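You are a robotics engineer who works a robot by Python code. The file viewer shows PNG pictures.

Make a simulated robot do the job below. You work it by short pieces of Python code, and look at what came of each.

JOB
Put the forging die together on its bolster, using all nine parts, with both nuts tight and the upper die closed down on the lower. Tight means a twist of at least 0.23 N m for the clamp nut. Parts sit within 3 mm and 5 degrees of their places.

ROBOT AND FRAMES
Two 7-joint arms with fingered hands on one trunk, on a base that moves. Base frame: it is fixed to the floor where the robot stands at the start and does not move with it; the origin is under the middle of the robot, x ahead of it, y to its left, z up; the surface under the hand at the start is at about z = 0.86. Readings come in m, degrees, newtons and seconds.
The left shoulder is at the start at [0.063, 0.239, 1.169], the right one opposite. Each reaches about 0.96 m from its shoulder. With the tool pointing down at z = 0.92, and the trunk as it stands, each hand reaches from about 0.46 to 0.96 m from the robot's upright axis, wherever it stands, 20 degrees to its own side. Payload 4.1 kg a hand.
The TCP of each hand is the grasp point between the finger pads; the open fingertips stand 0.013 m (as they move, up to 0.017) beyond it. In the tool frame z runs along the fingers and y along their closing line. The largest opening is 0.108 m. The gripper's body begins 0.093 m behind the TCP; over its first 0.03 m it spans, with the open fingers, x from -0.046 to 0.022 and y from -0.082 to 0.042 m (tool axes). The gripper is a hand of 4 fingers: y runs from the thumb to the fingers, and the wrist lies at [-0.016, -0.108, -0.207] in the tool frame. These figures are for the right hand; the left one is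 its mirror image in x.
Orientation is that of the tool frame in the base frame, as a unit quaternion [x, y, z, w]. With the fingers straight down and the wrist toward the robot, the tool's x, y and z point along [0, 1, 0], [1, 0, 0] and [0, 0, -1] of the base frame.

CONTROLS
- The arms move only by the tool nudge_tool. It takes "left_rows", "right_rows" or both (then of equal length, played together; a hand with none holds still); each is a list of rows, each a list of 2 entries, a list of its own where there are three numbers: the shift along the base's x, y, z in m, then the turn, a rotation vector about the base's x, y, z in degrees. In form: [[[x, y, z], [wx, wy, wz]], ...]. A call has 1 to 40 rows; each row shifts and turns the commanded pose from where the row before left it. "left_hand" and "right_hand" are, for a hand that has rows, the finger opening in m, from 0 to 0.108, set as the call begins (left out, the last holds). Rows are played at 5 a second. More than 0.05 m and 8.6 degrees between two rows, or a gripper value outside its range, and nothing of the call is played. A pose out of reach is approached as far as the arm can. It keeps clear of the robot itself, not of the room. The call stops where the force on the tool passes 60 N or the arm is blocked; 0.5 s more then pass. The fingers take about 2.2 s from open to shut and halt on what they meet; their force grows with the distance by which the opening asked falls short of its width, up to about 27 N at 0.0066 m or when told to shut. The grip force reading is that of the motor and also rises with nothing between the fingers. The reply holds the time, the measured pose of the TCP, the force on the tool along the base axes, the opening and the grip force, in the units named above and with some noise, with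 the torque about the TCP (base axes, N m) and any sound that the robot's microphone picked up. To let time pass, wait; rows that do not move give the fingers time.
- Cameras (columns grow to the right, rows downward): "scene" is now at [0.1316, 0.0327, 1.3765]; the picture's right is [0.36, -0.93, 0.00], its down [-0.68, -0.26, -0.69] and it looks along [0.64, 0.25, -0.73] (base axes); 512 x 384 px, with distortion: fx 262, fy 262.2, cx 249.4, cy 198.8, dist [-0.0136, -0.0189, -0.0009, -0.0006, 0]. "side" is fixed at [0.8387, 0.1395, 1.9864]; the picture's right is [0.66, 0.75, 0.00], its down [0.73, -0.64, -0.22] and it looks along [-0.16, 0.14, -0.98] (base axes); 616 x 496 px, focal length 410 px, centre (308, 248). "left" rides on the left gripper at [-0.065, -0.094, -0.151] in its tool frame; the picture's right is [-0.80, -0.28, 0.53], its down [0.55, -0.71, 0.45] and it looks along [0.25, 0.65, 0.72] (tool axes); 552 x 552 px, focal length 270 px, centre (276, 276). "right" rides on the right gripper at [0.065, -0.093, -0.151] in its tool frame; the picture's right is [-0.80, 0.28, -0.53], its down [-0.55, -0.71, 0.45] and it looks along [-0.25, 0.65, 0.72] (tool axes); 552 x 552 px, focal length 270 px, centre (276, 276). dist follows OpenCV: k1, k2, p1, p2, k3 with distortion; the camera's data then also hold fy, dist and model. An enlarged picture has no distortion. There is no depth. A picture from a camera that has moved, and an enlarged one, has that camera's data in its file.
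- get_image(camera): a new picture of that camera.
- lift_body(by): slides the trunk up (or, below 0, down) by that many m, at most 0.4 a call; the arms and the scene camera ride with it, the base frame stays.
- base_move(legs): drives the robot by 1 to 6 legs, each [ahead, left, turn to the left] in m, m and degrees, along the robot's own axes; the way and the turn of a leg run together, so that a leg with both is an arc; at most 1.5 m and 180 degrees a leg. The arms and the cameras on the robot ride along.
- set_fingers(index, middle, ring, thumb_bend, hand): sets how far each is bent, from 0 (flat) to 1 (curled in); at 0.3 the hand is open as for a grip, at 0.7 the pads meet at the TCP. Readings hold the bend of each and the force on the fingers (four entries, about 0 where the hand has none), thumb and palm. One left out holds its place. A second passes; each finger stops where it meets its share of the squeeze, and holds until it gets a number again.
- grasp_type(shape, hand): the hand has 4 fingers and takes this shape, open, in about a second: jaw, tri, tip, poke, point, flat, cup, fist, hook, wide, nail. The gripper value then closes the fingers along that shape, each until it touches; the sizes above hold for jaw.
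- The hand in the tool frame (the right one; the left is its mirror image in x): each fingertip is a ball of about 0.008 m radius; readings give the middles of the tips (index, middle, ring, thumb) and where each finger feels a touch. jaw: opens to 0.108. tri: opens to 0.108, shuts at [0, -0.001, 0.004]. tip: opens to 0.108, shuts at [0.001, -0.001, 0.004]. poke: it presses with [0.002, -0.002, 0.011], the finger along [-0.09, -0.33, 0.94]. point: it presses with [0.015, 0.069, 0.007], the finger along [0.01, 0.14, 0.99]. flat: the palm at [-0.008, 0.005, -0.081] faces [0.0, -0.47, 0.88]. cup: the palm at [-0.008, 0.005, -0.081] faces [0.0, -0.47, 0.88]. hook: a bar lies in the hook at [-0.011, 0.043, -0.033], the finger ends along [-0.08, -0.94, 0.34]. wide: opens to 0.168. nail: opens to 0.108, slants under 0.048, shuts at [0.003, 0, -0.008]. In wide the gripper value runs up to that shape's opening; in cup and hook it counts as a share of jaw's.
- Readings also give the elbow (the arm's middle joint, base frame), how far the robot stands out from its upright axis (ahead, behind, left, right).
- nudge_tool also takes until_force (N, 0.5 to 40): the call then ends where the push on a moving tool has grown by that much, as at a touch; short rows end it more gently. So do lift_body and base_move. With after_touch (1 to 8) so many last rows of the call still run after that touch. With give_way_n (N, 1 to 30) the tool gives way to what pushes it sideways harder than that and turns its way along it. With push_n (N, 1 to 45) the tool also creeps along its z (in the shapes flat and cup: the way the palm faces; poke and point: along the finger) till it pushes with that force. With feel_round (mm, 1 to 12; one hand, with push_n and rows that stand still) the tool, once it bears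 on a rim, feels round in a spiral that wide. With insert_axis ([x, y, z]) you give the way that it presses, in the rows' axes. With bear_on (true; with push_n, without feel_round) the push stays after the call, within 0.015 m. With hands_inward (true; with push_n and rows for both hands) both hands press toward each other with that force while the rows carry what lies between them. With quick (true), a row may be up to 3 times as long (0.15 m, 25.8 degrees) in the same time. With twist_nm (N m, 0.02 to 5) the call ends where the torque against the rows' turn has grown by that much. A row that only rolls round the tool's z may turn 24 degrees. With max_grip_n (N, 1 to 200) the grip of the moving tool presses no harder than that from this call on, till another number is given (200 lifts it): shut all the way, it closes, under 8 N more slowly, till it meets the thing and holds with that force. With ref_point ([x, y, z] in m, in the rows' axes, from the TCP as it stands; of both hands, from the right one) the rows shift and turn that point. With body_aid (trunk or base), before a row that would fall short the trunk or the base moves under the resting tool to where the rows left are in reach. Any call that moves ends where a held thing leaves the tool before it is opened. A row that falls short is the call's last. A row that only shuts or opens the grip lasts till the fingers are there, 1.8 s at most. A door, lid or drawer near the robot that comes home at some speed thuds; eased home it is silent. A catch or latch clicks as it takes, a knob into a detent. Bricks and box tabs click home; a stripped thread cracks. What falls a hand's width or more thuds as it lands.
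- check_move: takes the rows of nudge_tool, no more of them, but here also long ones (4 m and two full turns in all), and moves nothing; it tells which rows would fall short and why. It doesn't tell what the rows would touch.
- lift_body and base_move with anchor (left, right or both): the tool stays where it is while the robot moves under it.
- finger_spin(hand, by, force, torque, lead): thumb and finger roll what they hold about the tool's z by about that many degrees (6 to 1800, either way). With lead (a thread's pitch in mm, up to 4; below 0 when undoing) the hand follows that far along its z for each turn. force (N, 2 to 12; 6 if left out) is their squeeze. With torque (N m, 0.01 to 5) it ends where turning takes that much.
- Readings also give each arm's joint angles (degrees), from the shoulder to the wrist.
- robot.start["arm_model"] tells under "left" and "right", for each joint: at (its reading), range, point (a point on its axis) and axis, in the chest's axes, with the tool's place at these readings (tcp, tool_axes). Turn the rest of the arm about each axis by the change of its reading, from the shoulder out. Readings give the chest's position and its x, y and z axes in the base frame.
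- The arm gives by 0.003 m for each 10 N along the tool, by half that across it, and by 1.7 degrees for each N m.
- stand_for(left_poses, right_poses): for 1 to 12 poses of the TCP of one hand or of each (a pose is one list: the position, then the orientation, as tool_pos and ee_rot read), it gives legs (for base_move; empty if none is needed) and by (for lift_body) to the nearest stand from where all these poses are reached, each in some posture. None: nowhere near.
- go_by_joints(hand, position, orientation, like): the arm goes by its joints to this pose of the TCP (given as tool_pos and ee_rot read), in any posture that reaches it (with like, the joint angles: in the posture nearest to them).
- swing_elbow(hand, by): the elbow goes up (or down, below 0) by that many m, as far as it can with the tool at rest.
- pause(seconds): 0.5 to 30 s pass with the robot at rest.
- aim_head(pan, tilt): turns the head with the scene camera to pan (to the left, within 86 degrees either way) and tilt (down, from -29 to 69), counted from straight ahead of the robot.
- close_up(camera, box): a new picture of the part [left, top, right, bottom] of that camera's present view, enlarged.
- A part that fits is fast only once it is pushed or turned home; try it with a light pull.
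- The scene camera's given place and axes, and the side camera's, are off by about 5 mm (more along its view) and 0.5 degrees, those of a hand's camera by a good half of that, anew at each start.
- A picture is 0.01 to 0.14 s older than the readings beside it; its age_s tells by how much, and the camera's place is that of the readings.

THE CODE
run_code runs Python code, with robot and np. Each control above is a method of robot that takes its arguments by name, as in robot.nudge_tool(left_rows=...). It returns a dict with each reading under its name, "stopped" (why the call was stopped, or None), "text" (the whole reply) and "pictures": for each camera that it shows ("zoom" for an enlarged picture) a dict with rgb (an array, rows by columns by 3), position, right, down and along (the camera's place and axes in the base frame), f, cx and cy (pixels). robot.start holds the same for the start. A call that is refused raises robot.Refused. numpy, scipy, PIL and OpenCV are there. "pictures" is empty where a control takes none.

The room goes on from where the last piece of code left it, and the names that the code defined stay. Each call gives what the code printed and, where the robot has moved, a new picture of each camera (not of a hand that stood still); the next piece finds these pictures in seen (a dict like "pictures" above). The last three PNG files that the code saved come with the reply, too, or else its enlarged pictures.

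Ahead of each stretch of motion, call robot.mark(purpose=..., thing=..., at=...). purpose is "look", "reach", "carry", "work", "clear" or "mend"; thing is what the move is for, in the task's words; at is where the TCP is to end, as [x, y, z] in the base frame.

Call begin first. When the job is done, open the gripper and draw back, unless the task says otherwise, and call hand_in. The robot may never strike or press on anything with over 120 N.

Request:
begin()

```text
The code runs in /workdir/runs/start0.
t: 0.0
left_tool_pos: [0.427, 0.5161, 1.0944]
left_ee_rot: [0.707, 0.708, -0.001, 0.0]
left_wrist_force: [0.0, -0.7, 0.1]
left_moment: [-0.01, 0.02, 0.0]
left_opening: 0.1074
left_grasp_force: 0.1
left_shape: jaw
left_bend: [0.3, 0.3, 0.3, 0.3]
left_finger forces: [0.1, 0.0, 0.0, 0.0, 0.0, 0.0]
left_fingertips: [[-0.0086, 0.0611, 0.0044], [0.0098, 0.0614, 0.005], [0.0284, 0.0621, 0.0006], [0.007, -0.0611, 0.002]]
left_joint angles: [-18.7, 80.0, 47.1, 133.2, 83.5, -85.7, 31.5]
left_elbow: [0.0346, 0.6211, 1.1282]
right_tool_pos: [0.6577, 0.0347, 1.2016]
right_ee_rot: [0.707, 0.707, -0.001, 0.001]
right_wrist_force: [-0.2, 0.9, 0.9]
right_moment: [0.0, 0.03, 0.02]
right_opening: 0.1079
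right_grasp_force: 0.0
right_shape: jaw
right_bend: [0.3, 0.3, 0.3, 0.3]
right_finger forces: [0.1, 0.0, 0.1, 0.1, 0.1, 0.1]
right_fingertips: [[0.0085, 0.0621, 0.0031], [-0.0099, 0.062, 0.0045], [-0.0284, 0.0616, -0.0001], [-0.0063, -0.0607, 0.0018]]
right_joint angles: [104.9, 35.8, -61.7, 76.7, -108.1, 92.7, -118.8]
right_elbow: [0.447, -0.2902, 1.329]
trunk travel left (down, up): [-0.675, 0.265]
robot x, y, heading: [0.0017, -0.0001, 0.2]
stands out: [0.74, 0.289, 0.694, 0.363]
chest position: [0.0038, 0.0027, 1.1681]
chest axes: [[1.0, 0.0, -0.0033], [0.0, 1.0, -0.002], [0.0033, 0.002, 1.0]]
head pan, tilt: [21.2, 46.3]
at 0 s; pictures: scene, right, left, side
```

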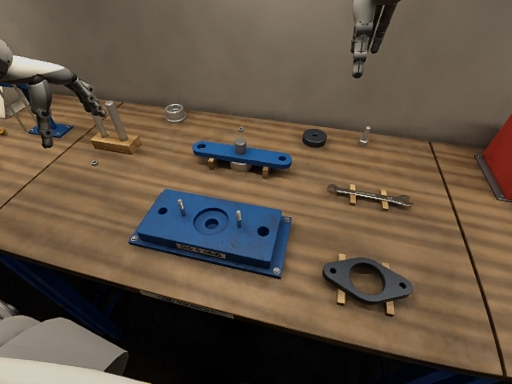

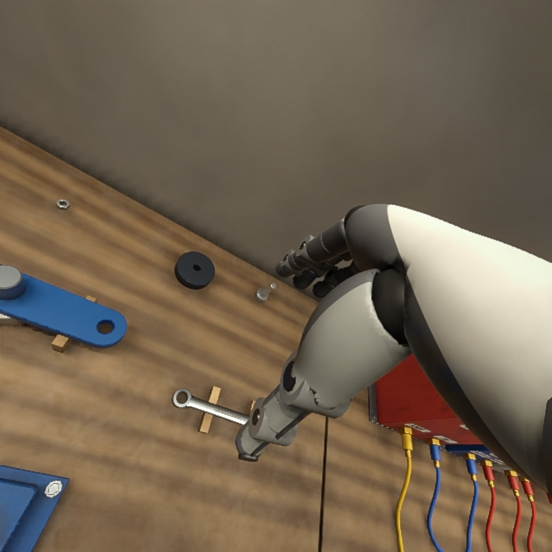

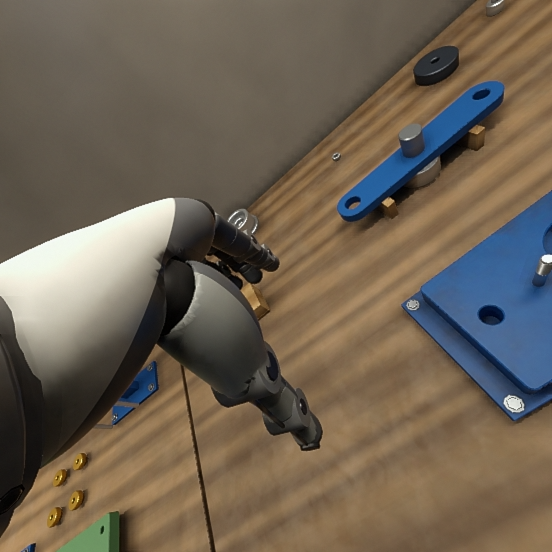

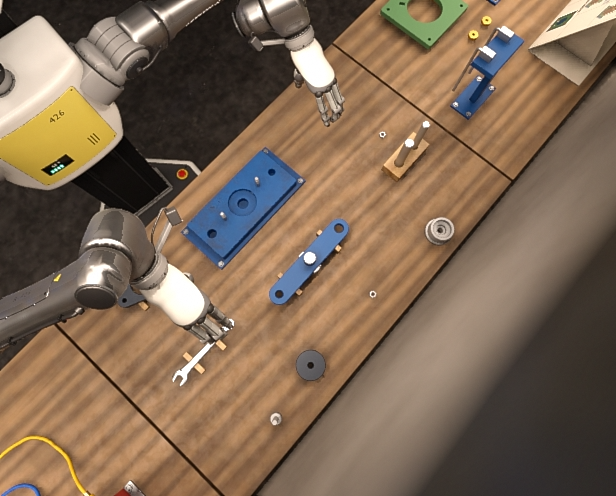

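```python
from PIL import Image
import cv2
def save(p,name,scale=1):
    im=Image.fromarray(np.asarray(p['rgb']).astype(np.uint8))
    if scale!=1: im=im.resize((int(im.width*scale),int(im.height*scale)),Image.LANCZOS)
    im.save(name)
print(robot.start.keys())
for k,v in robot.start['pictures'].items():
    print(k,{a:b for a,b in v.items() if a!='rgb'})
r=robot.close_up(camera='scene',box=[120,170,310,290]); z1=r['pictures']['zoom']; print({a:b for a,b in z1.items() if a!='rgb'}, z1['rgb'].shape)
r=robot.close_up(camera='scene',box=[70,80,220,190]); z2=r['pictures']['zoom']
r=robot.close_up(camera='scene',box=[180,100,390,210]); z3=r['pictures']['zoom']
```

```text
dict_keys(['stopped', 'text', 't', 'left_tool_pos', 'left_ee_rot', 'left_wrist_force', 'left_moment', 'left_opening', 'left_grasp_force', 'left_shape', 'left_bend', 'left_finger forces', 'left_fingertips', 'left_joint angles', 'left_elbow', 'right_tool_pos', 'right_ee_rot', 'right_wrist_force', 'right_moment', 'right_opening', 'right_grasp_force', 'right_shape', 'right_bend', 'right_finger forces', 'right_fingertips', 'right_joint angles', 'right_elbow', 'trunk travel left (down, up)', 'robot x, y, heading', 'stands out', 'chest position', 'chest axes', 'head pan, tilt', 'pictures', 'arm_model'])
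scene {'position': array([0.1316, 0.0327, 1.3765]), 'right': array([ 3.615e-01, -9.324e-01,  7.000e-04]), 'down': array([-0.6764, -0.2627, -0.6881]), 'along': array([ 0.6417,  0.2482, -0.7256]), 'f': 262.0, 'cx': 249.4, 'cy': 198.8, 'fy': 262.2, 'dist': array([-0.0136, -0.0189, -0.0009, -0.0006,  0.    ]), 'model': 'radial', 'age_s': 0.109}
right {'position': array([0.5629, 0.1003, 1.3527]), 'right': array([ 0.284 , -0.7965,  0.5338]), 'down': array([-0.7059, -0.5505, -0.4456]), 'along': array([ 0.6488, -0.2503, -0.7186]), 'f': 269.6, 'cx': 276.0, 'cy': 276.0, 'age_s': 0.118}
left {'position': array([0.3339, 0.4514, 1.2457]), 'right': array([-0.2841, -0.7979, -0.5317]), 'down': array([-0.7068,  0.549 , -0.4461]), 'along': array([ 0.6478,  0.249 , -0.7199]), 'f': 269.6, 'cx': 276.0, 'cy': 276.0, 'age_s': 0.105}
side {'position': array([0.8387, 0.1395, 1.9864]), 'right': array([0.6593, 0.7518, 0.    ]), 'down': array([ 0.7339, -0.6436, -0.217 ]), 'along': array([-0.1631,  0.1431, -0.9762]), 'f': 409.8, 'cx': 308.0, 'cy': 248.0, 'age_s': 0.106}
{'position': array([0.1316, 0.0327, 1.3765]), 'right': array([ 3.615e-01, -9.324e-01,  7.000e-04]), 'down': array([-0.6764, -0.2627, -0.6881]), 'along': array([ 0.6417,  0.2482, -0.7256]), 'f': 701.6, 'cx': 348.9, 'cy': 107.4, 'age_s': 0.109} (384, 512, 3)
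at 0 s; pictures: 002_zoom.png, 003_zoom.png, 004_zoom.png
```

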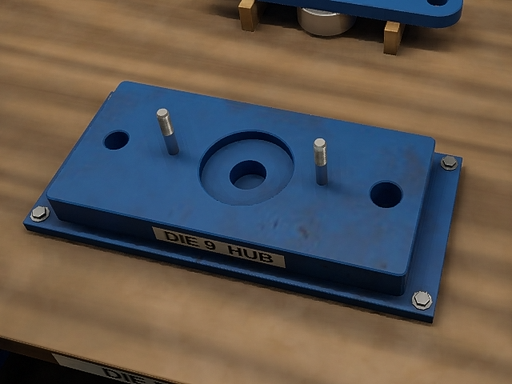

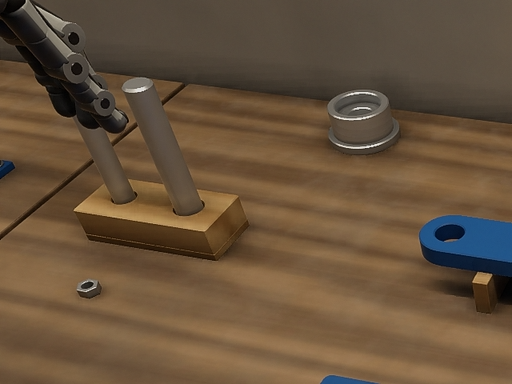

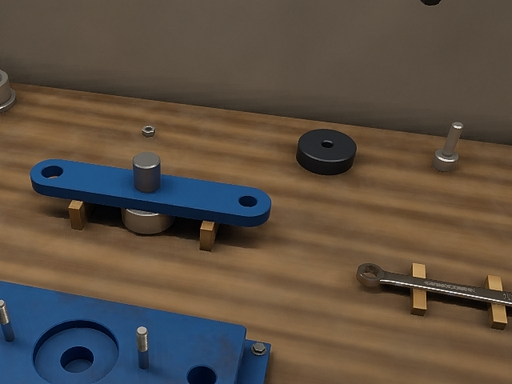

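```python
r=robot.close_up(camera='scene',box=[130,270,250,340]); 
r=robot.close_up(camera='side',box=[500,0,616,100]); 
r=robot.close_up(camera='scene',box=[310,170,430,330]);
```

```text
at 0 s; pictures: 005_zoom.png, 006_zoom.png, 007_zoom.png
```

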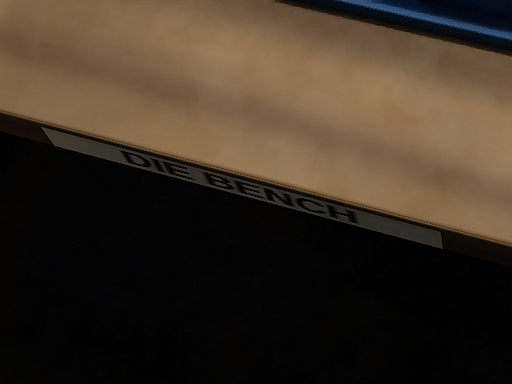

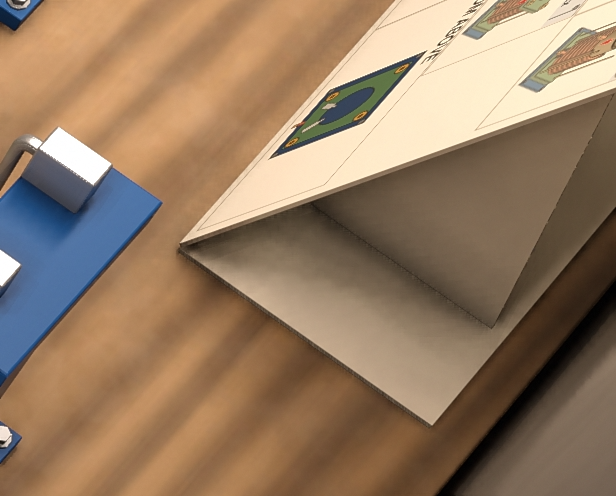

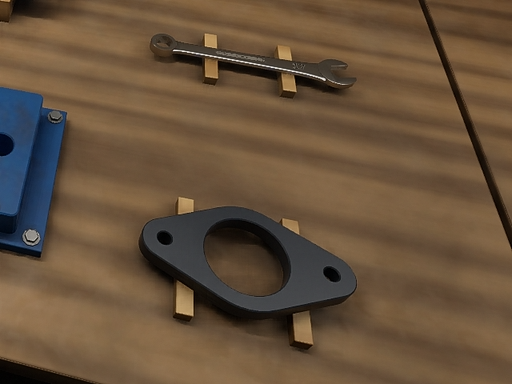

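```python
S={}
S['bol']=robot.close_up(camera='side',box=[175,140,315,275])['pictures']['zoom']
S['up']=robot.close_up(camera='side',box=[255,205,385,315])['pictures']['zoom']
S['pil']=robot.close_up(camera='side',box=[360,110,470,255])['pictures']['zoom']
for k,v in S.items(): print(k,v['rgb'].shape,v['f'],v['cx'],v['cy'])
```

```text
bol (496, 616, 3) 1505.7 539.5 396.8
up (496, 616, 3) 1847.9 253.9 193.9
pil (496, 616, 3) 1401.9 -58.0 472.1
at 0 s; pictures: 008_zoom.png, 009_zoom.png, 010_zoom.png
```

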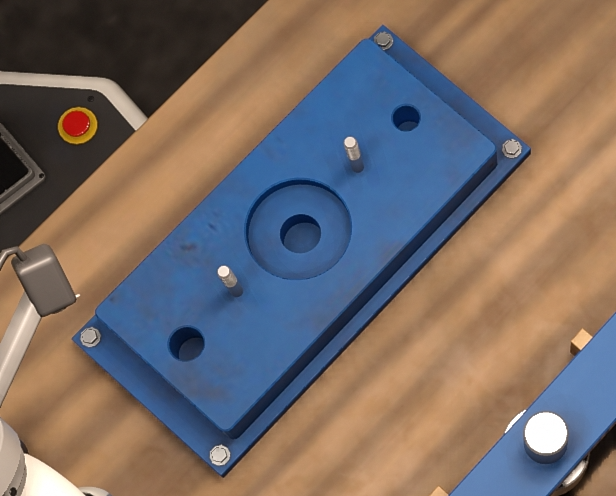

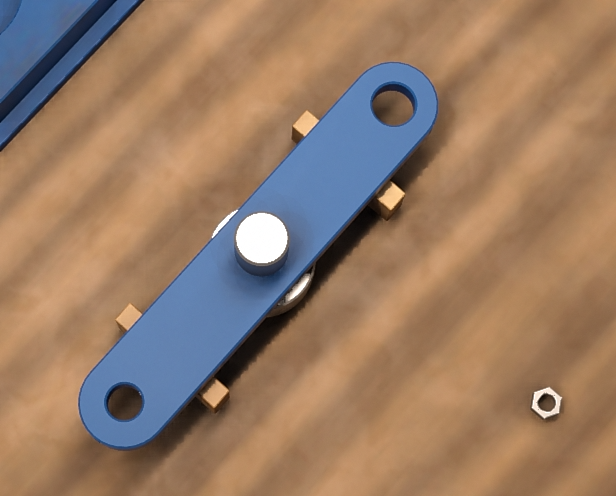

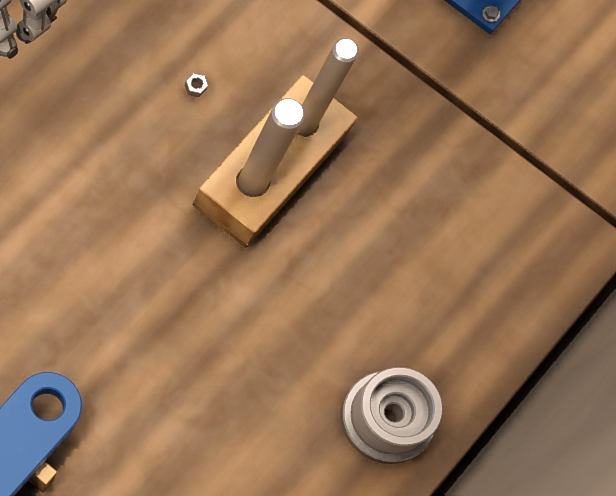

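```python
def ray(p,u,v):
    fx=p['f']; fy=p.get('fy',fx)
    x=(u-p['cx'])/fx; y=(v-p['cy'])/fy
    if 'dist' in p and p['dist'] is not None:
        K=np.array([[fx,0,p['cx']],[0,fy,p['cy']],[0,0,1.]])
        x,y=cv2.undistortPoints(np.array([[[u,v]]],float),K,np.array(p['dist'],float))[0,0]
    d=np.array(p['along'])+x*np.array(p['right'])+y*np.array(p['down'])
    return np.array(p['position'],float),d/np.linalg.norm(d)
def onz(p,u,v,z):
    o,d=ray(p,u,v); return o+d*(z-o[2])/d[2]
def proj(p,X):
    X=np.atleast_2d(X)-np.array(p['position'])
    x=X@np.array(p['right']); y=X@np.array(p['down']); z=X@np.array(p['along'])
    x=x/z;y=y/z
    if 'dist' in p and p['dist'] is not None:
        k1,k2,p1,p2,k3=p['dist']; r2=x*x+y*y; s=1+k1*r2+k2*r2*r2+k3*r2**3
        x,y=x*s+2*p1*x*y+p2*(r2+2*x*x), y*s+p1*(r2+2*y*y)+2*p2*x*y
    return np.stack([p['f']*x+p['cx'],p.get('fy',p['f'])*y+p['cy']],-1)
def tri(obs):
    A=np.zeros((3,3));b=np.zeros(3);rs=[]
    for p,u,v in obs:
        o,d=ray(p,u,v);M=np.eye(3)-np.outer(d,d);A+=M;b+=M@o;rs.append((o,M))
    X=np.linalg.solve(A,b)
    return X,[round(float(np.linalg.norm(M@(X-o)))*1000,1) for o,M in rs]
np.set_printoptions(precision=4,suppress=True,linewidth=160)
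P0=robot.start['pictures']
pts={
'stud L':[(z1,163,113),(S['bol'],351,143)],
'stud R':[(z1,320,143),(S['bol'],224,271)],
'hole L':[(z1,116.5,139),(S['bol'],406,117.5)],
'hole R':[(z1,386,194),(S['bol'],186.5,343.5)],
'recess':[(z1,246.5,167),(S['bol'],298.5,228.5)],
'bolt fl':[(z1,39,212),(S['bol'],384,38)],
'bolt fr':[(z1,422,298),(S['bol'],90,335)],
'bolt br':[(z1,450,161),(S['bol'],219,454)],
'up shank':[(z3,146,160),(S['up'],261.5,237.5)],
'up L':[(z3,51,171.5),(S['up'],394,104)],
'up R':[(z3,247.5,201.5),(S['up'],124.5,401.5)],
'nut far':[(z3,148.5,129.5),(S['up'],546.5,402)],
'nut near':[(z2,89,286),(S['pil'],196.5,83.5)],
'pil big':[(z2,137.5,85),(S['pil'],288.5,112)],
'die':[(z2,358,103),(S['pil'],403,406)],
}
for k,o in pts.items(): print(k,*tri(o))
def zoom(cam,X,half):
    p=robot.get_image(camera=cam)['pictures'][cam]
    u,v=proj(p,X)[0]
    H,W=p['rgb'].shape[:2]
    hw=half; hh=half*H/W
    u=min(max(u,hw),W-hw); v=min(max(v,hh),H-hh)
    return robot.close_up(camera=cam,box=[float(u-hw),float(v-hh),float(u+hw),float(v+hh)])['pictures']['zoom']
S['disc']=robot.close_up(camera='side',box=[245,345,345,435])['pictures']['zoom']
S['sc_ej']=robot.close_up(camera='scene',box=[295,105,385,165])['pictures']['zoom']
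S['r_ej']=robot.close_up(camera='right',box=[170,225,290,335])['pictures']['zoom']
```

```text
stud L [0.4367 0.311  0.9638] [0.1, 0.1]
stud R [0.4522 0.181  0.9648] [0.4, 0.4]
hole L [0.43   0.3634 0.9171] [0.2, 0.2]
hole R [0.4592 0.1276 0.9165] [0.4, 0.4]
recess [0.4442 0.2459 0.9152] [0.2, 0.2]
bolt fl [0.3564 0.3993 0.8878] [0.3, 0.3]
bolt fr [0.3963 0.0762 0.8889] [1.0, 1.0]
bolt br [0.5322 0.0923 0.8909] [1.1, 1.1]
up shank [0.6896 0.2759 0.9635] [0.2, 0.2]
up L [0.6752 0.394  0.927 ] [0.6, 0.6]
up R [0.7046 0.158  0.9271] [0.7, 0.7]
nut far [0.8652 0.3475 0.8862] [0.6, 0.6]
nut near [0.541  0.6918 0.8816] [0.0, 0.0]
pil big [0.6423 0.6536 1.03  ] [0.6, 0.6]
die [0.8597 0.6048 0.9186] [0.3, 0.3]
at 0 s; pictures: 011_zoom.png, 012_zoom.png, 013_zoom.png
```

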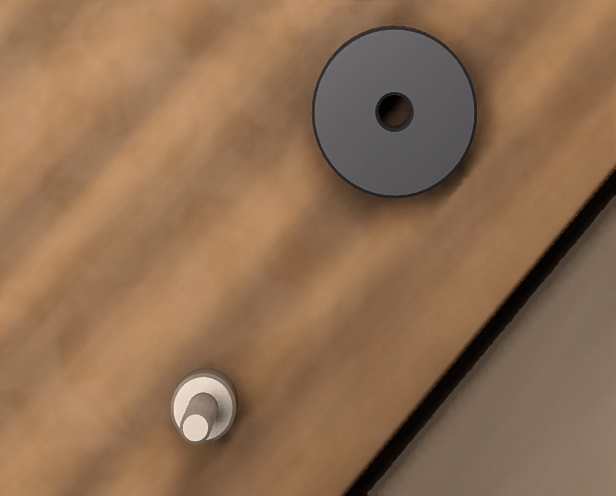

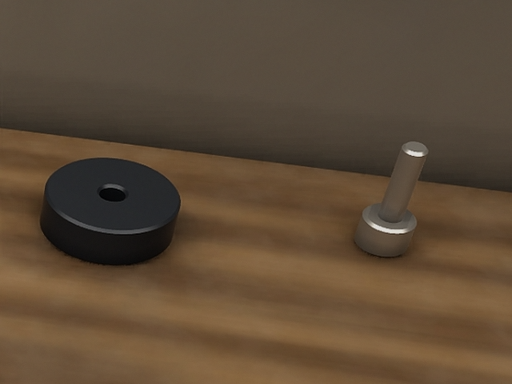

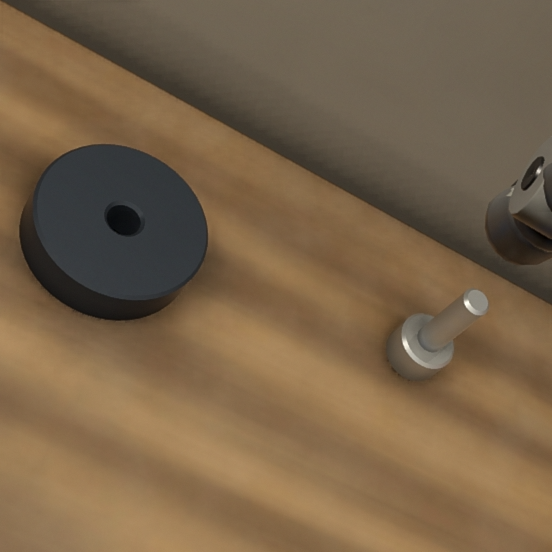

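```python
S['l_up']=robot.close_up(camera='left',box=[325,60,515,250])['pictures']['zoom']
S['l_bol']=robot.close_up(camera='left',box=[382,245,552,425])['pictures']['zoom']
S['r_up']=robot.close_up(camera='right',box=[0,190,200,420])['pictures']['zoom']
```

```text
at 0 s; pictures: 014_zoom.png, 015_zoom.png, 016_zoom.png
```

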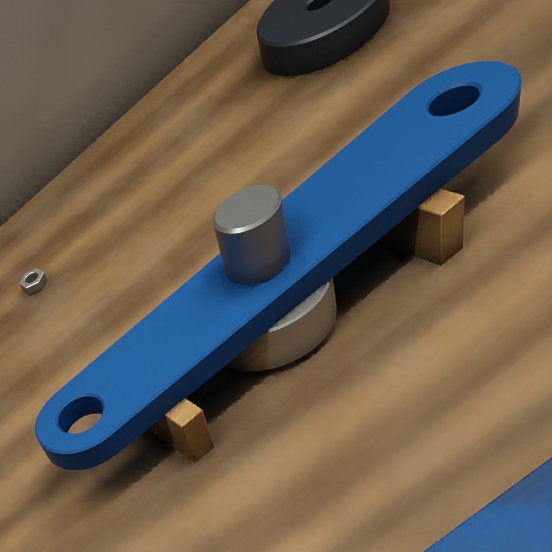

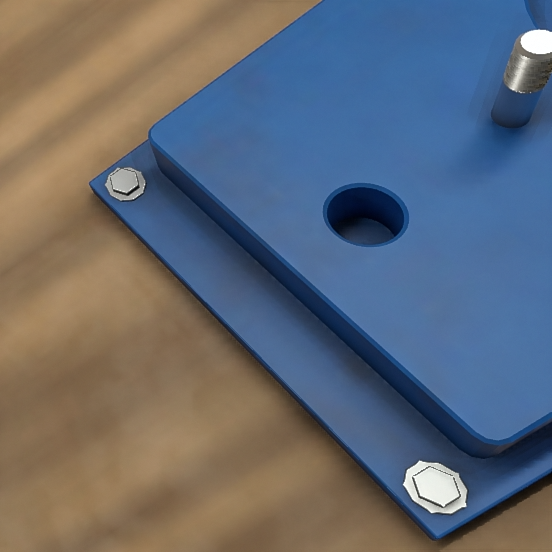

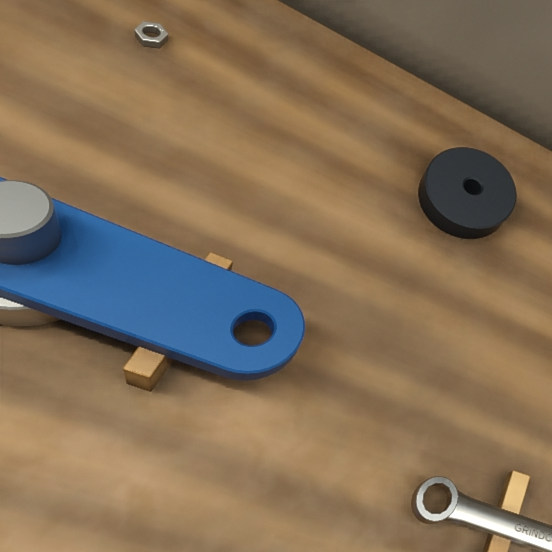

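```python
S['l_far']=robot.close_up(camera='left',box=[405,0,525,120])['pictures']['zoom']
S['r_bol']=robot.close_up(camera='right',box=[0,370,230,552])['pictures']['zoom']
S['s_span']=robot.close_up(camera='side',box=[110,280,250,395])['pictures']['zoom']
```

```text
at 0 s; pictures: 017_zoom.png, 018_zoom.png, 019_zoom.png
```

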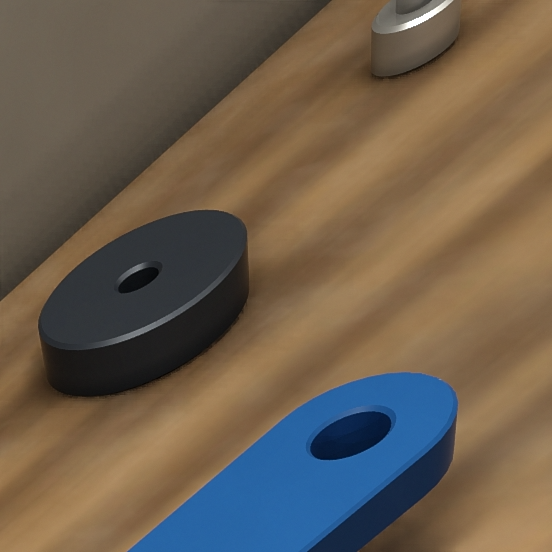

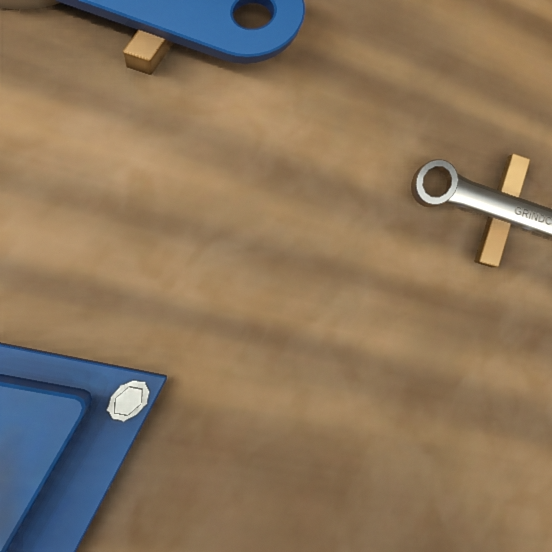

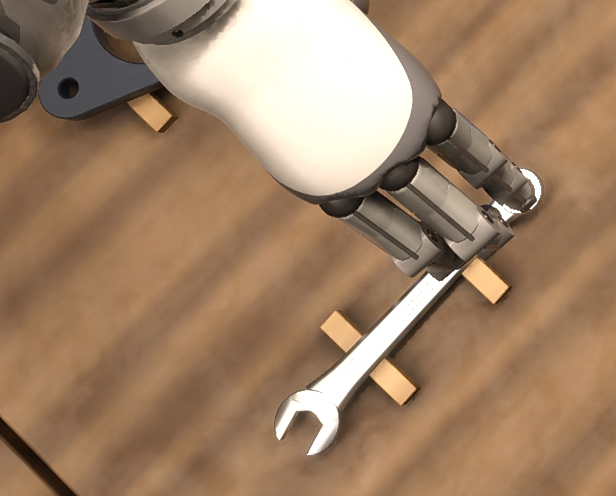

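```python
from scipy.optimize import least_squares
from scipy.spatial.transform import Rotation as R
OBS=[]  # (cam,pic,name,u,v,sig)
def add(cam,p,d,sig=1.0):
    for k,(u,v) in d.items(): OBS.append((cam,{a:b for a,b in p.items() if a!='rgb'},k,u,v,sig))
for k,o in pts.items():
    add('scene',o[0][0],{k:o[0][1:]}); add('side',o[1][0],{k:o[1][1:]})
add('side',S['bol'],{'bolt bl':(511.5,147)})
add('side',S['disc'],{'disc':(394.5,111.5),'ej top':(195.5,427.5)})
add('scene',S['sc_ej'],{'disc':(112.5,192),'ej top':(414.5,148.5)},1.5)
add('right',S['r_ej'],{'disc':(124.5,218.5),'ej top':(476,302)},1.5)
add('left',S['l_up'],{'up L':(81,414),'up R':(455,99),'up shank':(247.5,207),'nut far':(32.5,277.5)},1.5)
add('left',S['l_bol'],{'hole L':(366,214.5),'bolt bl':(124.5,180),'bolt fl':(436.5,486),'stud L':(537,42)},1.5)
add('right',S['r_up'],{'nut far':(151.5,32),'disc':(473,186),'up R':(253.5,328)},1.5)
add('left',S['l_far'],{'disc':(139,276.5),'up R':(350.5,433)},1.5)
add('right',S['r_bol'],{'bolt br':(128.5,401.5)},1.5)
CAMS=['scene','side','left','right']
CAL={c:np.zeros(6) for c in CAMS}
def corr(cam,p,c=None):
    c=CAL[cam] if c is None else c
    M=np.stack([p['right'],p['down'],p['along']],1).astype(float)
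    U,_,Vt=np.linalg.svd(M); M=U@Vt
    M2=M@R.from_rotvec(c[3:]).as_matrix()
    q=dict(p); q['position']=np.array(p['position'])+M@c[:3]; q['right'],q['down'],q['along']=M2.T
    return q
KNOWN={}  # name -> (xyz, sig)
EQZ=[]
def BA(verbose=True):
    names=sorted({o[2] for o in OBS})
    X0=[]
    for n in names:
        ob=[(corr(o[0],o[1]),o[3],o[4]) for o in OBS if o[2]==n]
        X0.append(KNOWN[n][0] if n in KNOWN and not np.isnan(KNOWN[n][0]).any() else (tri(ob)[0] if len(ob)>1 else onz(*ob[0],0.9)))
    x0=np.concatenate([np.concatenate([CAL[c] for c in CAMS]),np.ravel(X0)])
    def f(x):
        r=[];C={c:x[6*i:6*i+6] for i,c in enumerate(CAMS)};X=dict(zip(names,x[24:].reshape(-1,3)))
        for cam,p,n,u,v,s in OBS:
            d=np.linalg.norm(X[n]-p['position']); s2=np.hypot(s,p['f']*0.0002/d)
            r+=list((proj(corr(cam,p,C[cam]),X[n])[0]-[u,v])/s2)
        for c in CAMS:
            k=1 if c in('scene','side') else 0.55
            r+=list(C[c][:3]/(np.array([.003,.003,.006])*k))+list(C[c][3:]/(np.radians(.35)*k))
        for n,(Y,s) in KNOWN.items():
            if n in X: r+=list(np.nan_to_num((X[n]-Y)/s))
        for g in EQZ:
            for a in g[1:]: r.append((X[a][2]-X[g[0]][2])/0.0002)
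        return np.array(r)
    s=least_squares(f,x0,x_scale=1e-3,loss='soft_l1',f_scale=2)
    for i,c in enumerate(CAMS): CAL[c]=s.x[6*i:6*i+6]
    X=dict(zip(names,s.x[24:].reshape(-1,3)))
    cov=np.linalg.inv(s.jac.T@s.jac); sd=np.sqrt(np.diag(cov))[24:].reshape(-1,3)
    if verbose:
        for c in CAMS: print(c,CAL[c][:3]*1000,np.degrees(CAL[c][3:]))
        for n,e in zip(names,sd): print(n,X[n],np.round(e*1000,1))
        rr=s.fun[:2*len(OBS)].reshape(-1,2)
        print('rms',np.sqrt((rr**2).mean()),[(o[0],o[2],np.round(a,1)) for o,a in zip(OBS,rr) if np.abs(a).max()>2])
    return X
EQZ=[['stud L','stud R'],['hole L','hole R','recess'],['bolt fl','bolt fr','bolt br','bolt bl'],['up L','up R'],['nut far','nut near']]
X=BA()
print(robot.start['arm_model'])
```

```text
scene [-0.3602  4.6869  1.6417] [-0.6421 -0.3004  0.2765]
side [-0.9347 -0.8525  4.2611] [ 0.1532 -0.2251  0.1017]
left [ 0.1286 -0.0336 -2.7578] [-0.0676  0.0457 -0.0091]
right [ 0.4666 -1.9151  1.6595] [0.1778 0.1705 0.1214]
bolt bl [0.4837 0.4154 0.8824] [2.1 1.7 3.3]
bolt br [0.523  0.092  0.8824] [2.1 1.7 3.3]
bolt fl [0.3478 0.3993 0.8824] [2.  1.6 3.3]
bolt fr [0.387  0.0761 0.8824] [2.1 1.8 3.3]
die [0.8533 0.6073 0.905 ] [3.3 2.7 3.9]
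disc [0.8854 0.1004 0.8889] [3.2 1.9 3.4]
ej top [ 0.9261 -0.0515  0.9272] [3.4 2.5 3.2]
hole L [0.421  0.364  0.9092] [2.  1.5 3.1]
hole R [0.4501 0.1274 0.9092] [2.  1.7 3.1]
nut far [0.8581 0.3487 0.8728] [3.1 1.8 3.5]
nut near [0.5328 0.6937 0.8728] [2.4 2.8 3.5]
pil big [0.6355 0.6552 1.0206] [2.4 2.6 3. ]
recess [0.4353 0.2457 0.9092] [2.  1.5 3.1]
stud L [0.4283 0.3111 0.9574] [1.9 1.4 2.9]
stud R [0.4436 0.1809 0.9574] [2.  1.5 2.9]
up L [0.6672 0.3943 0.9163] [2.4 1.7 3.1]
up R [0.6965 0.1579 0.9163] [2.4 1.6 3.1]
up shank [0.6816 0.276  0.953 ] [2.4 1.5 2.9]
rms 0.26902783046979306 []
{'left': {'at': [-18.7, 80.04, 47.14, 133.16, 83.46, -85.73, 31.51], 'range': [[-66.0, 170.0], [-23.0, 147.0], [-147.0, 147.0], [2.0, 144.0], [-164.0, 164.0], [-115.0, 115.0], [-172.0, 172.0]], 'point': [[0.0662, 0.1633, 0.0009], [0.0592, 0.2365, 0.0021], [0.0424, 0.3489, -0.015], [0.0302, 0.6174, -0.0395], [0.1214, 0.5889, 0.0156], [0.3104, 0.5271, 0.1384], [0.3438, 0.5272, 0.0947]], 'axis': [[0.001, -0.9547, -0.2975], [0.9482, 0.0954, -0.3031], [0.1458, -0.9781, 0.1484], [0.5031, -0.0558, -0.8624], [-0.7211, 0.5229, -0.4545], [-0.4159, -0.8514, -0.3196], [-0.6062, -0.0024, 0.7953]], 'slides': [False, False, False, False, False, False, False], 'tcp': [0.4198, 0.5115, -0.068], 'tool_axes': [[0.0003, 1.0, 0.0032], [1.0, -0.0003, 0.0055], [0.0055, 0.0032, -1.0]]}, 'right': {'at': [104.93, 35.77, -61.66, 76.66, -108.13, 92.69, -118.85], 'range': [[-66.0, 170.0], [-23.0, 147.0], [-147.0, 147.0], [2.0, 144.0], [-164.0, 164.0], [-115.0, 115.0], [-172.0, 172.0]], 'point': [[0.0662, -0.168, 0.0002], [0.0871, -0.2336, 0.0262], [0.1922, -0.2603, 0.0641], [0.442, -0.2927, 0.1609], [0.5065, -0.2144, 0.2042], [0.5408, 0.0133, 0.2442], [0.5741, 0.0134, 0.2004]], 'axis': [[-0.001, -0.9559, 0.2936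], [0.2607, -0.2837, -0.9228], [0.9148, -0.2328, 0.33], [-0.3758, -0.1918, 0.9066], [0.3549, 0.8739, 0.3321], [-0.6966, 0.4841, -0.5295], [0.6062, 0.0023, -0.7953]], 'slides': [False, False, False, False, False, False, False], 'tcp': [0.6502, 0.0301, 0.0379], 'tool_axes': [[0.0001, 1.0, 0.003], [1.0, -0.0001, 0.0055], [0.0055, 0.003, -1.0]]}}
at 0 s; pictures: none, as the robot has not moved
```

```python
from PIL import ImageDraw
def ortho(cam,p,C,half,n=500,step=0.005,grid=True):
    # top view on plane z=C[2]; up=+x, left=+y
    q=corr(cam,p); a=np.linspace(half,-half,n)
    XX,YY=np.meshgrid(C[0]+a,C[1]+a,indexing='ij')
    uv=proj(q,np.stack([XX.ravel(),YY.ravel(),np.full(n*n,C[2])],1)).reshape(n,n,2).astype(np.float32)
    im=cv2.remap(np.ascontiguousarray(p['rgb']).astype(np.uint8),uv[...,0]+OFF,uv[...,1]+OFF,cv2.INTER_CUBIC)
    im=Image.fromarray(im); d=ImageDraw.Draw(im)
    if grid:
        k=int(half/step)
        for i in range(-k,k+1):
            t=(n-1)/2-i*step/half*(n-1)/2; L=6 if i%2 else 12
            c=(n-1)/2
            d.line([(t,c-L/2),(t,c+L/2)],fill=(255,0,0)); d.line([(c-L/2,t),(c+L/2,t)],fill=(255,0,0))
    return im
OFF=0.0
def tile(ims,name,cols=3):
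    w=max(i.width for i in ims);h=max(i.height for i in ims);rows=(len(ims)+cols-1)//cols
    T=Image.new('RGB',(w*min(cols,len(ims)),h*rows))
    for k,i in enumerate(ims): T.paste(i,((k%cols)*w,(k//cols)*h))
    T.save(name)
def zc(cam,Xp,half=None):
    p=robot.get_image(camera=cam)['pictures'][cam]
    H,W=p['rgb'].shape[:2]
    u,v=proj(corr(cam,p),Xp)[0]
    hw=half or W/12; hh=hw*H/W
    u=min(max(u,hw),W-hw); v=min(max(v,hh),H-hh)
    return robot.close_up(camera=cam,box=[float(u-hw),float(v-hh),float(u+hw),float(v+hh)])['pictures']['zoom']
ims=[]
for n,h in [('recess',.05),('hole L',.025),('hole R',.025),('up L',.025),('up R',.025),('up shank',.025)]:
    ims.append(ortho('side',zc('side',X[n]),X[n],h,400))
tile(ims,'a.png')
ims=[]
for n,h in [('disc',.05),('ej top',.025),('die',.05),('pil big',.025),('nut far',.025),('nut near',.025)]:
    ims.append(ortho('side',zc('side',X[n]),X[n],h,400))
tile(ims,'b.png')
```

```text
at 0 s; pictures: a.png, b.png
```

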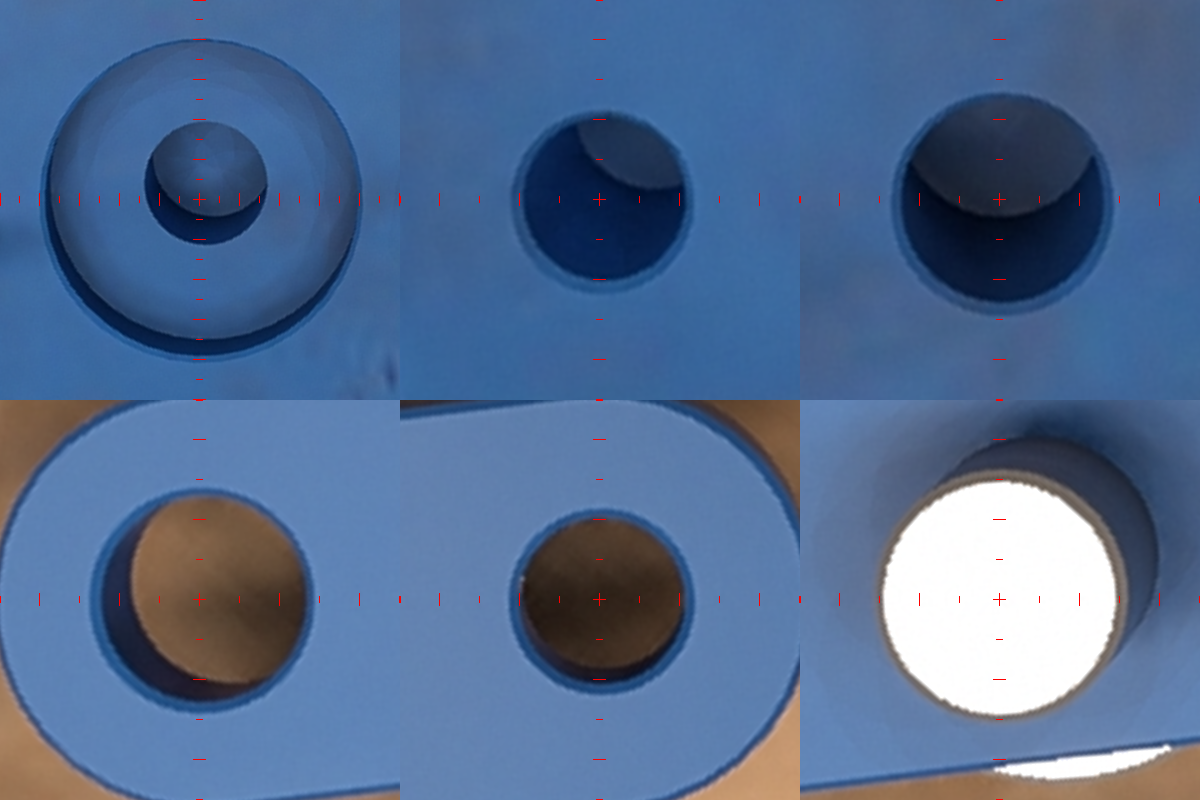

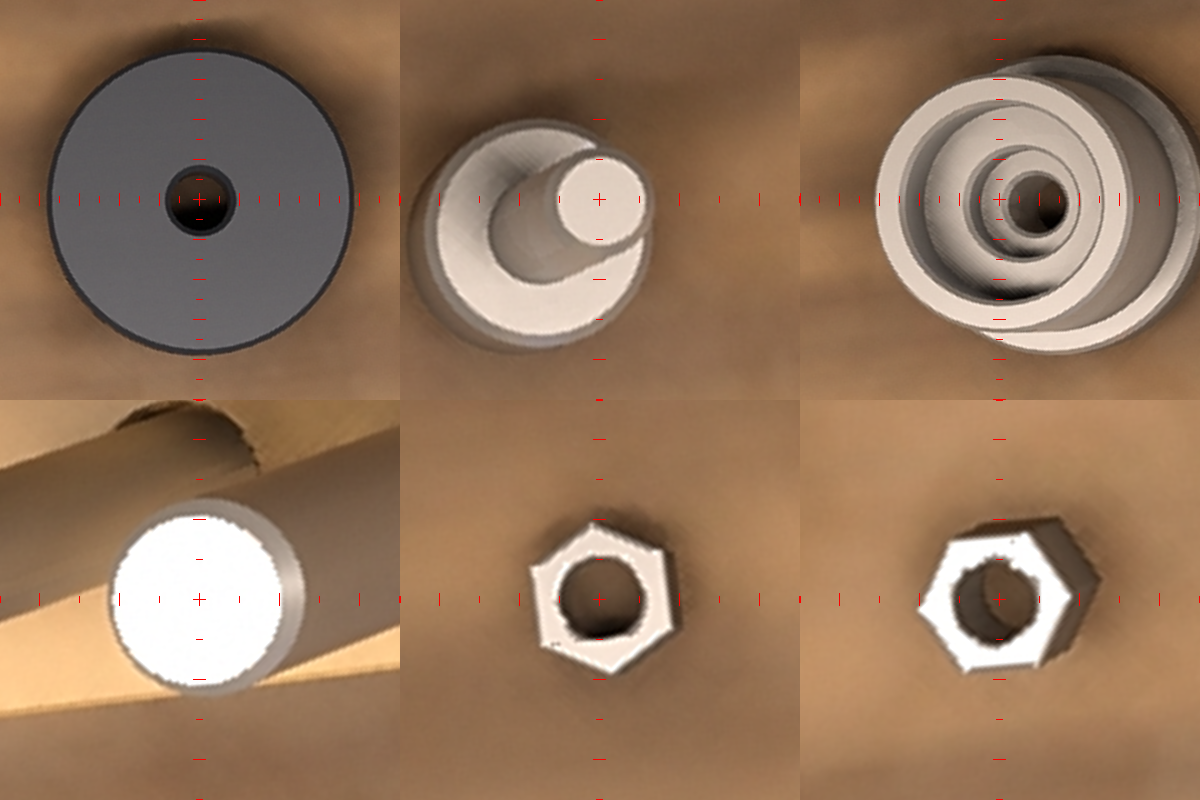

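```python
S['sc_cl']=robot.close_up(camera='scene',box=[315,240,420,325])['pictures']['zoom']
S['sc_pil']=robot.close_up(camera='scene',box=[70,88,160,172])['pictures']['zoom']
S['s_pil']=robot.close_up(camera='side',box=[360,110,463,190])['pictures']['zoom']
```

```text
at 0 s; pictures: 044_zoom.png, 045_zoom.png, 046_zoom.png
```

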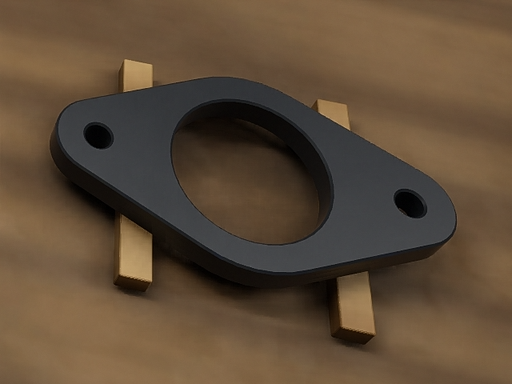

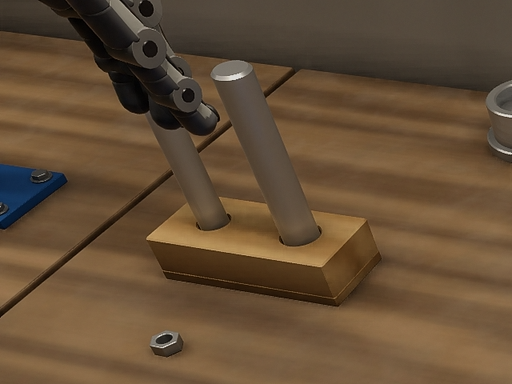

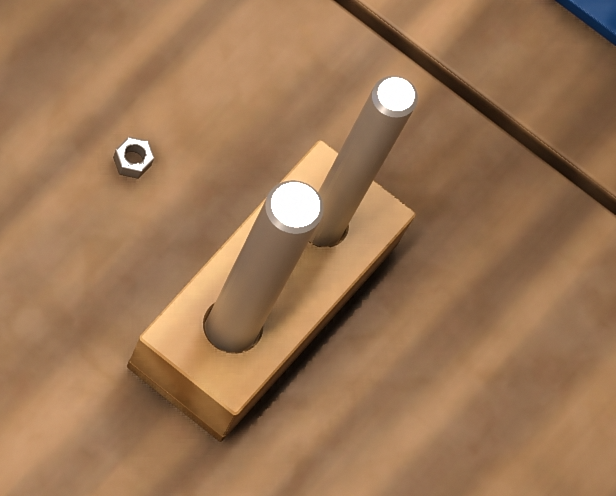

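```python
add('scene',S['sc_cl'],{'cl R':(409.5,203)},1.5); add('side',S['s_span'],{'cl R':(67.5,88)},1.0)
add('scene',S['sc_pil'],{'blk a':(147.5,240),'blk b':(324,267),'blk c':(366,219),'blk b0':(337,306),'pil big':(232,69.5),'nut near':(165.5,339)},1.5)
add('side',S['s_pil'],{'blk a':(321,141),'blk b':(139.5,341),'blk c':(235,415),'blk b0':(127,365),'pil big':(295.5,204.5),'nut near':(133.5,154.5)},1.5)
X=BA(False)
for k in ['cl R','blk a','blk b','blk c','blk b0','pil big','nut near']: print(k,X[k])
q=corr('scene',S['sc_cl']); zc_=X['cl R'][2]
cl={k:onz(q,*v,zc_) for k,v in {'L':(98.5,135.5),'R':(409.5,203),'far':(223,78),'near':(268,275),'endL':(57,125),'endR':(456,212),'bl':(171,152),'br':(333,195)}.items()}
for k,v in cl.items(): print(k,v)
print(np.linalg.norm(cl['L']-cl['R']),np.linalg.norm(X['stud L']-X['stud R']),np.linalg.norm(X['hole L']-X['hole R']),np.linalg.norm(X['up L']-X['up R']))
q=corr('side',S['s_pil']); print(onz(q,396,94,X['pil big'][2]), onz(q,233,326,X['blk a'][2]), onz(q,325,226,X['blk a'][2]))
q=corr('scene',S['sc_pil']); print(onz(q,299.5,235,X['blk a'][2]), onz(q,213,221,X['blk a'][2]))
ortho('scene',S['sc_cl'],(cl['L']+cl['R'])/2,0.1,800).save('a.png')
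```

```text
cl R [ 0.4353 -0.1609  0.8945]
blk a [0.594  0.7547 0.8972]
blk b [0.6114 0.6168 0.898 ]
blk c [0.6682 0.6246 0.8987]
blk b0 [0.6098 0.6177 0.8658]
pil big [0.6356 0.6556 1.0203]
nut near [0.5326 0.694  0.8726]
L [ 0.4191 -0.0306  0.8945]
R [ 0.4353 -0.1607  0.8945]
far [ 0.4695 -0.0803  0.8945]
near [ 0.3809 -0.1059  0.8945]
endL [ 0.4176 -0.0122  0.8945]
endR [ 0.4381 -0.1793  0.8945]
bl [ 0.4226 -0.062   0.8945]
br [ 0.4273 -0.1299  0.8945]
0.1311312866474901 0.13110476220537445 0.23841570998679726 0.2383370338428887
[0.6271 0.7247 1.0203] [0.6351 0.6556 0.8972] [0.6272 0.7247 0.8972]
[0.6368 0.6587 0.8972] [0.629  0.7281 0.8972]
at 0 s; pictures: a.png
```

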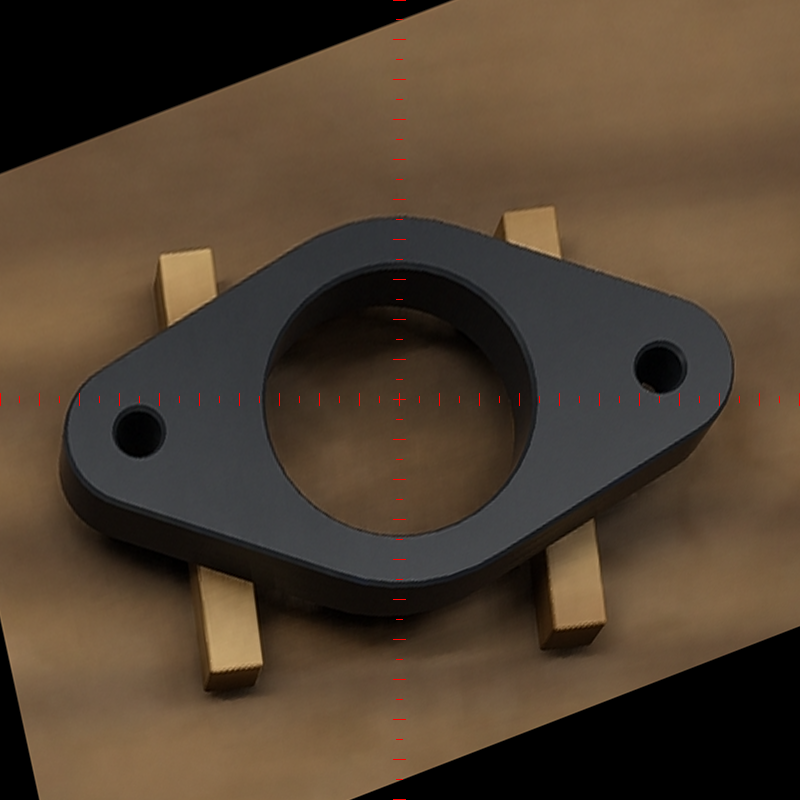

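```python
AM=robot.start['arm_model']
def fk(h,q,full=False):
    m=AM[h]; Rm=np.eye(3); t=np.zeros(3); P=[];A=[]
    for i in range(7):
        a=np.array(m['axis'][i]);a=a/np.linalg.norm(a); p=np.array(m['point'][i])
        P.append(Rm@p+t);A.append(Rm@a)
        Ri=R.from_rotvec(a*np.radians(q[i]-m['at'][i])).as_matrix()
        t=t+Rm@(p-Ri@p); Rm=Rm@Ri
    T=Rm@np.array(m['tool_axes']).T; p=Rm@np.array(m['tcp'])+t
    return (p,T,np.array(P),np.array(A)) if full else (p,T)
R0=np.array([[0,1,0],[1,0,0],[0,0,-1.]]).T
def Rz(d): return R.from_euler('z',d,degrees=True).as_matrix()
def ori(yaw,tilt=0,roll=0):
    # tilt>0: fingers point forward (along own +y)
    return Rz(yaw)@R.from_euler('y',-tilt,degrees=True).as_matrix()@R.from_euler('x',roll,degrees=True).as_matrix()@R0
def quat(M): return R.from_matrix(M).as_quat().tolist()
def pose(p,M): return [float(a) for a in p]+quat(M)
poses={'ej':('right',[.926,-.0515,.915]),'disc':('right',[.885,.10,.88]),'clamp':('right',[.427,-.096,.89]),'nutfar':('right',[.858,.349,.875]),
 'die':('left',[.853,.607,.895]),'pil':('left',[.627,.725,1.0]),'nutnear':('left',[.533,.694,.875]),'up':('left',[.68,.276,.94])}
B=[.435,.246,.92]
for k,(h,p) in poses.items():
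    yaw=7
    a=robot.stand_for(**{h+'_poses':[pose(p,ori(yaw)),pose(B,ori(yaw)),pose([.435,.246,1.05],ori(yaw))]})
    print(k,{x:y for x,y in a.items() if x!='pictures'} if a else a)
a=robot.stand_for(right_poses=[pose(poses[k][1],ori(7)) for k in ['ej','disc','clamp','nutfar']]+[pose(B,ori(7))],left_poses=[pose(poses[k][1],ori(7)) for k in ['die','pil','nutnear','up']]+[pose(B,ori(7))])
print(a)
```

```text
ej {'stopped': None, 'text': 'legs: [[0.15, 0.0, 0.0]]\nby: 0.0', 'legs': [[0.15, 0.0, 0.0]], 'by': 0.0}
disc {'stopped': None, 'text': 'legs: [[0.15, 0.0, 0.0], [0.0, 0.0, 15.0]]\nby: 0.0', 'legs': [[0.15, 0.0, 0.0], [0.0, 0.0, 15.0]], 'by': 0.0}
clamp {'stopped': None, 'text': 'legs: []\nby: 0.0', 'legs': [], 'by': 0.0}
nutfar {'stopped': None, 'text': 'legs: [[0.15, 0.075, 0.0], [0.0, 0.0, 30.0]]\nby: 0.0', 'legs': [[0.15, 0.075, 0.0], [0.0, 0.0, 30.0]], 'by': 0.0}
die {'stopped': None, 'text': 'legs: [[0.075, 0.3, 0.0], [0.0, 0.0, -15.0]]\nby: 0.0', 'legs': [[0.075, 0.3, 0.0], [0.0, 0.0, -15.0]], 'by': 0.0}
pil {'stopped': None, 'text': 'legs: [[0.0, 0.15, 0.0]]\nby: 0.0', 'legs': [[0.0, 0.15, 0.0]], 'by': 0.0}
nutnear {'stopped': None, 'text': 'legs: []\nby: 0.0', 'legs': [], 'by': 0.0}
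up {'stopped': None, 'text': 'legs: []\nby: 0.0', 'legs': [], 'by': 0.0}
{'stopped': None, 'text': 'legs: [[0.225, 0.3, 0.0], [0.0, 0.0, 15.0]]\nby: 0.2', 'legs': [[0.225, 0.3, 0.0], [0.0, 0.0, 15.0]], 'by': 0.2, 'pictures': {}}
at 0 s; pictures: scene, side
```

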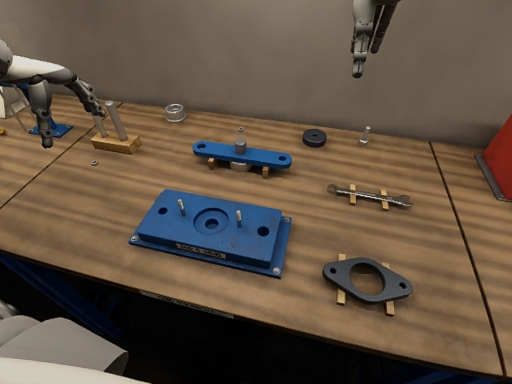

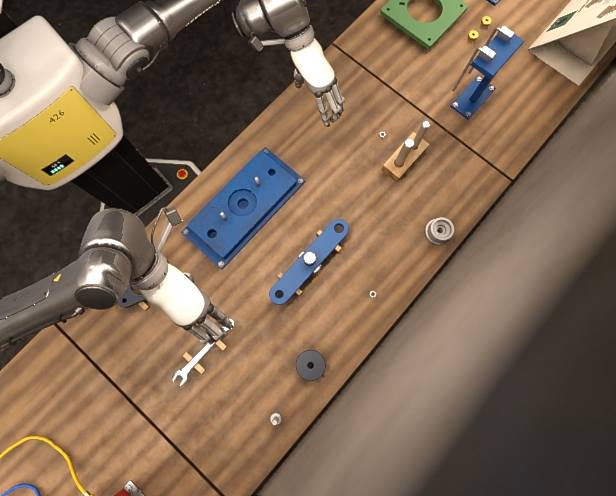

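```python
p=robot.close_up(camera='side',box=[60,110,260,270])['pictures']['zoom']; S['base']=p
save(p,'a.png',1.5)
p=robot.get_image(camera='scene')['pictures']['scene']
im=(np.clip((p['rgb']/255.)**0.45,0,1)*255).astype(np.uint8); Image.fromarray(im).resize((1024,768),Image.LANCZOS).save('b.png')
q=corr('scene',p)
for uv in [(0,248),(140,288),(512,378)]: print(onz(q,*uv,0.865))
for uv in [(100,101),(430,140)]: print(onz(q,*uv,0.865))
def ik(h,p,T,q0,w=0.02):
    rg=np.array(AM[h]['range'])
    def f(q):
        a,b=fk(h,q)
        return np.concatenate([(a-p)*1000,R.from_matrix(b@T.T).as_rotvec()*200,(q-q0)*w*0.01])
    s=least_squares(f,np.clip(q0,rg[:,0]+3,rg[:,1]-3),bounds=(rg[:,0]+2,rg[:,1]-2),max_nfev=60)
    return s.x,np.linalg.norm(s.fun[:6])
def tochest(p,T,st):
    bx,by,hd,cz=st
    return Rz(-hd)@(np.array(p)-[bx+0.002,by,cz]),Rz(-hd)@T
for h in ['left','right']:
    P=np.array(AM[h]['point']); print(h,np.linalg.norm(P[3]-P[1]),np.linalg.norm(P[5]-P[3]), np.array(AM[h]['tool_axes'])@(P[5]-AM[h]['tcp']))
```

```text
[0.2136 0.6898 0.865 ]
[0.2585 0.3227 0.865 ]
[ 0.339  -0.3617  0.865 ]
[0.8571 0.9769 0.865 ]
[ 1.0342 -0.2655  0.865 ]
left 0.3842608098674648 0.34396880672526103 [ 0.0162 -0.1083 -0.207 ]
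right 0.38417562390136106 0.33216912860770187 [-0.0162 -0.1083 -0.207 ]
at 0 s; pictures: a.png, b.png
```

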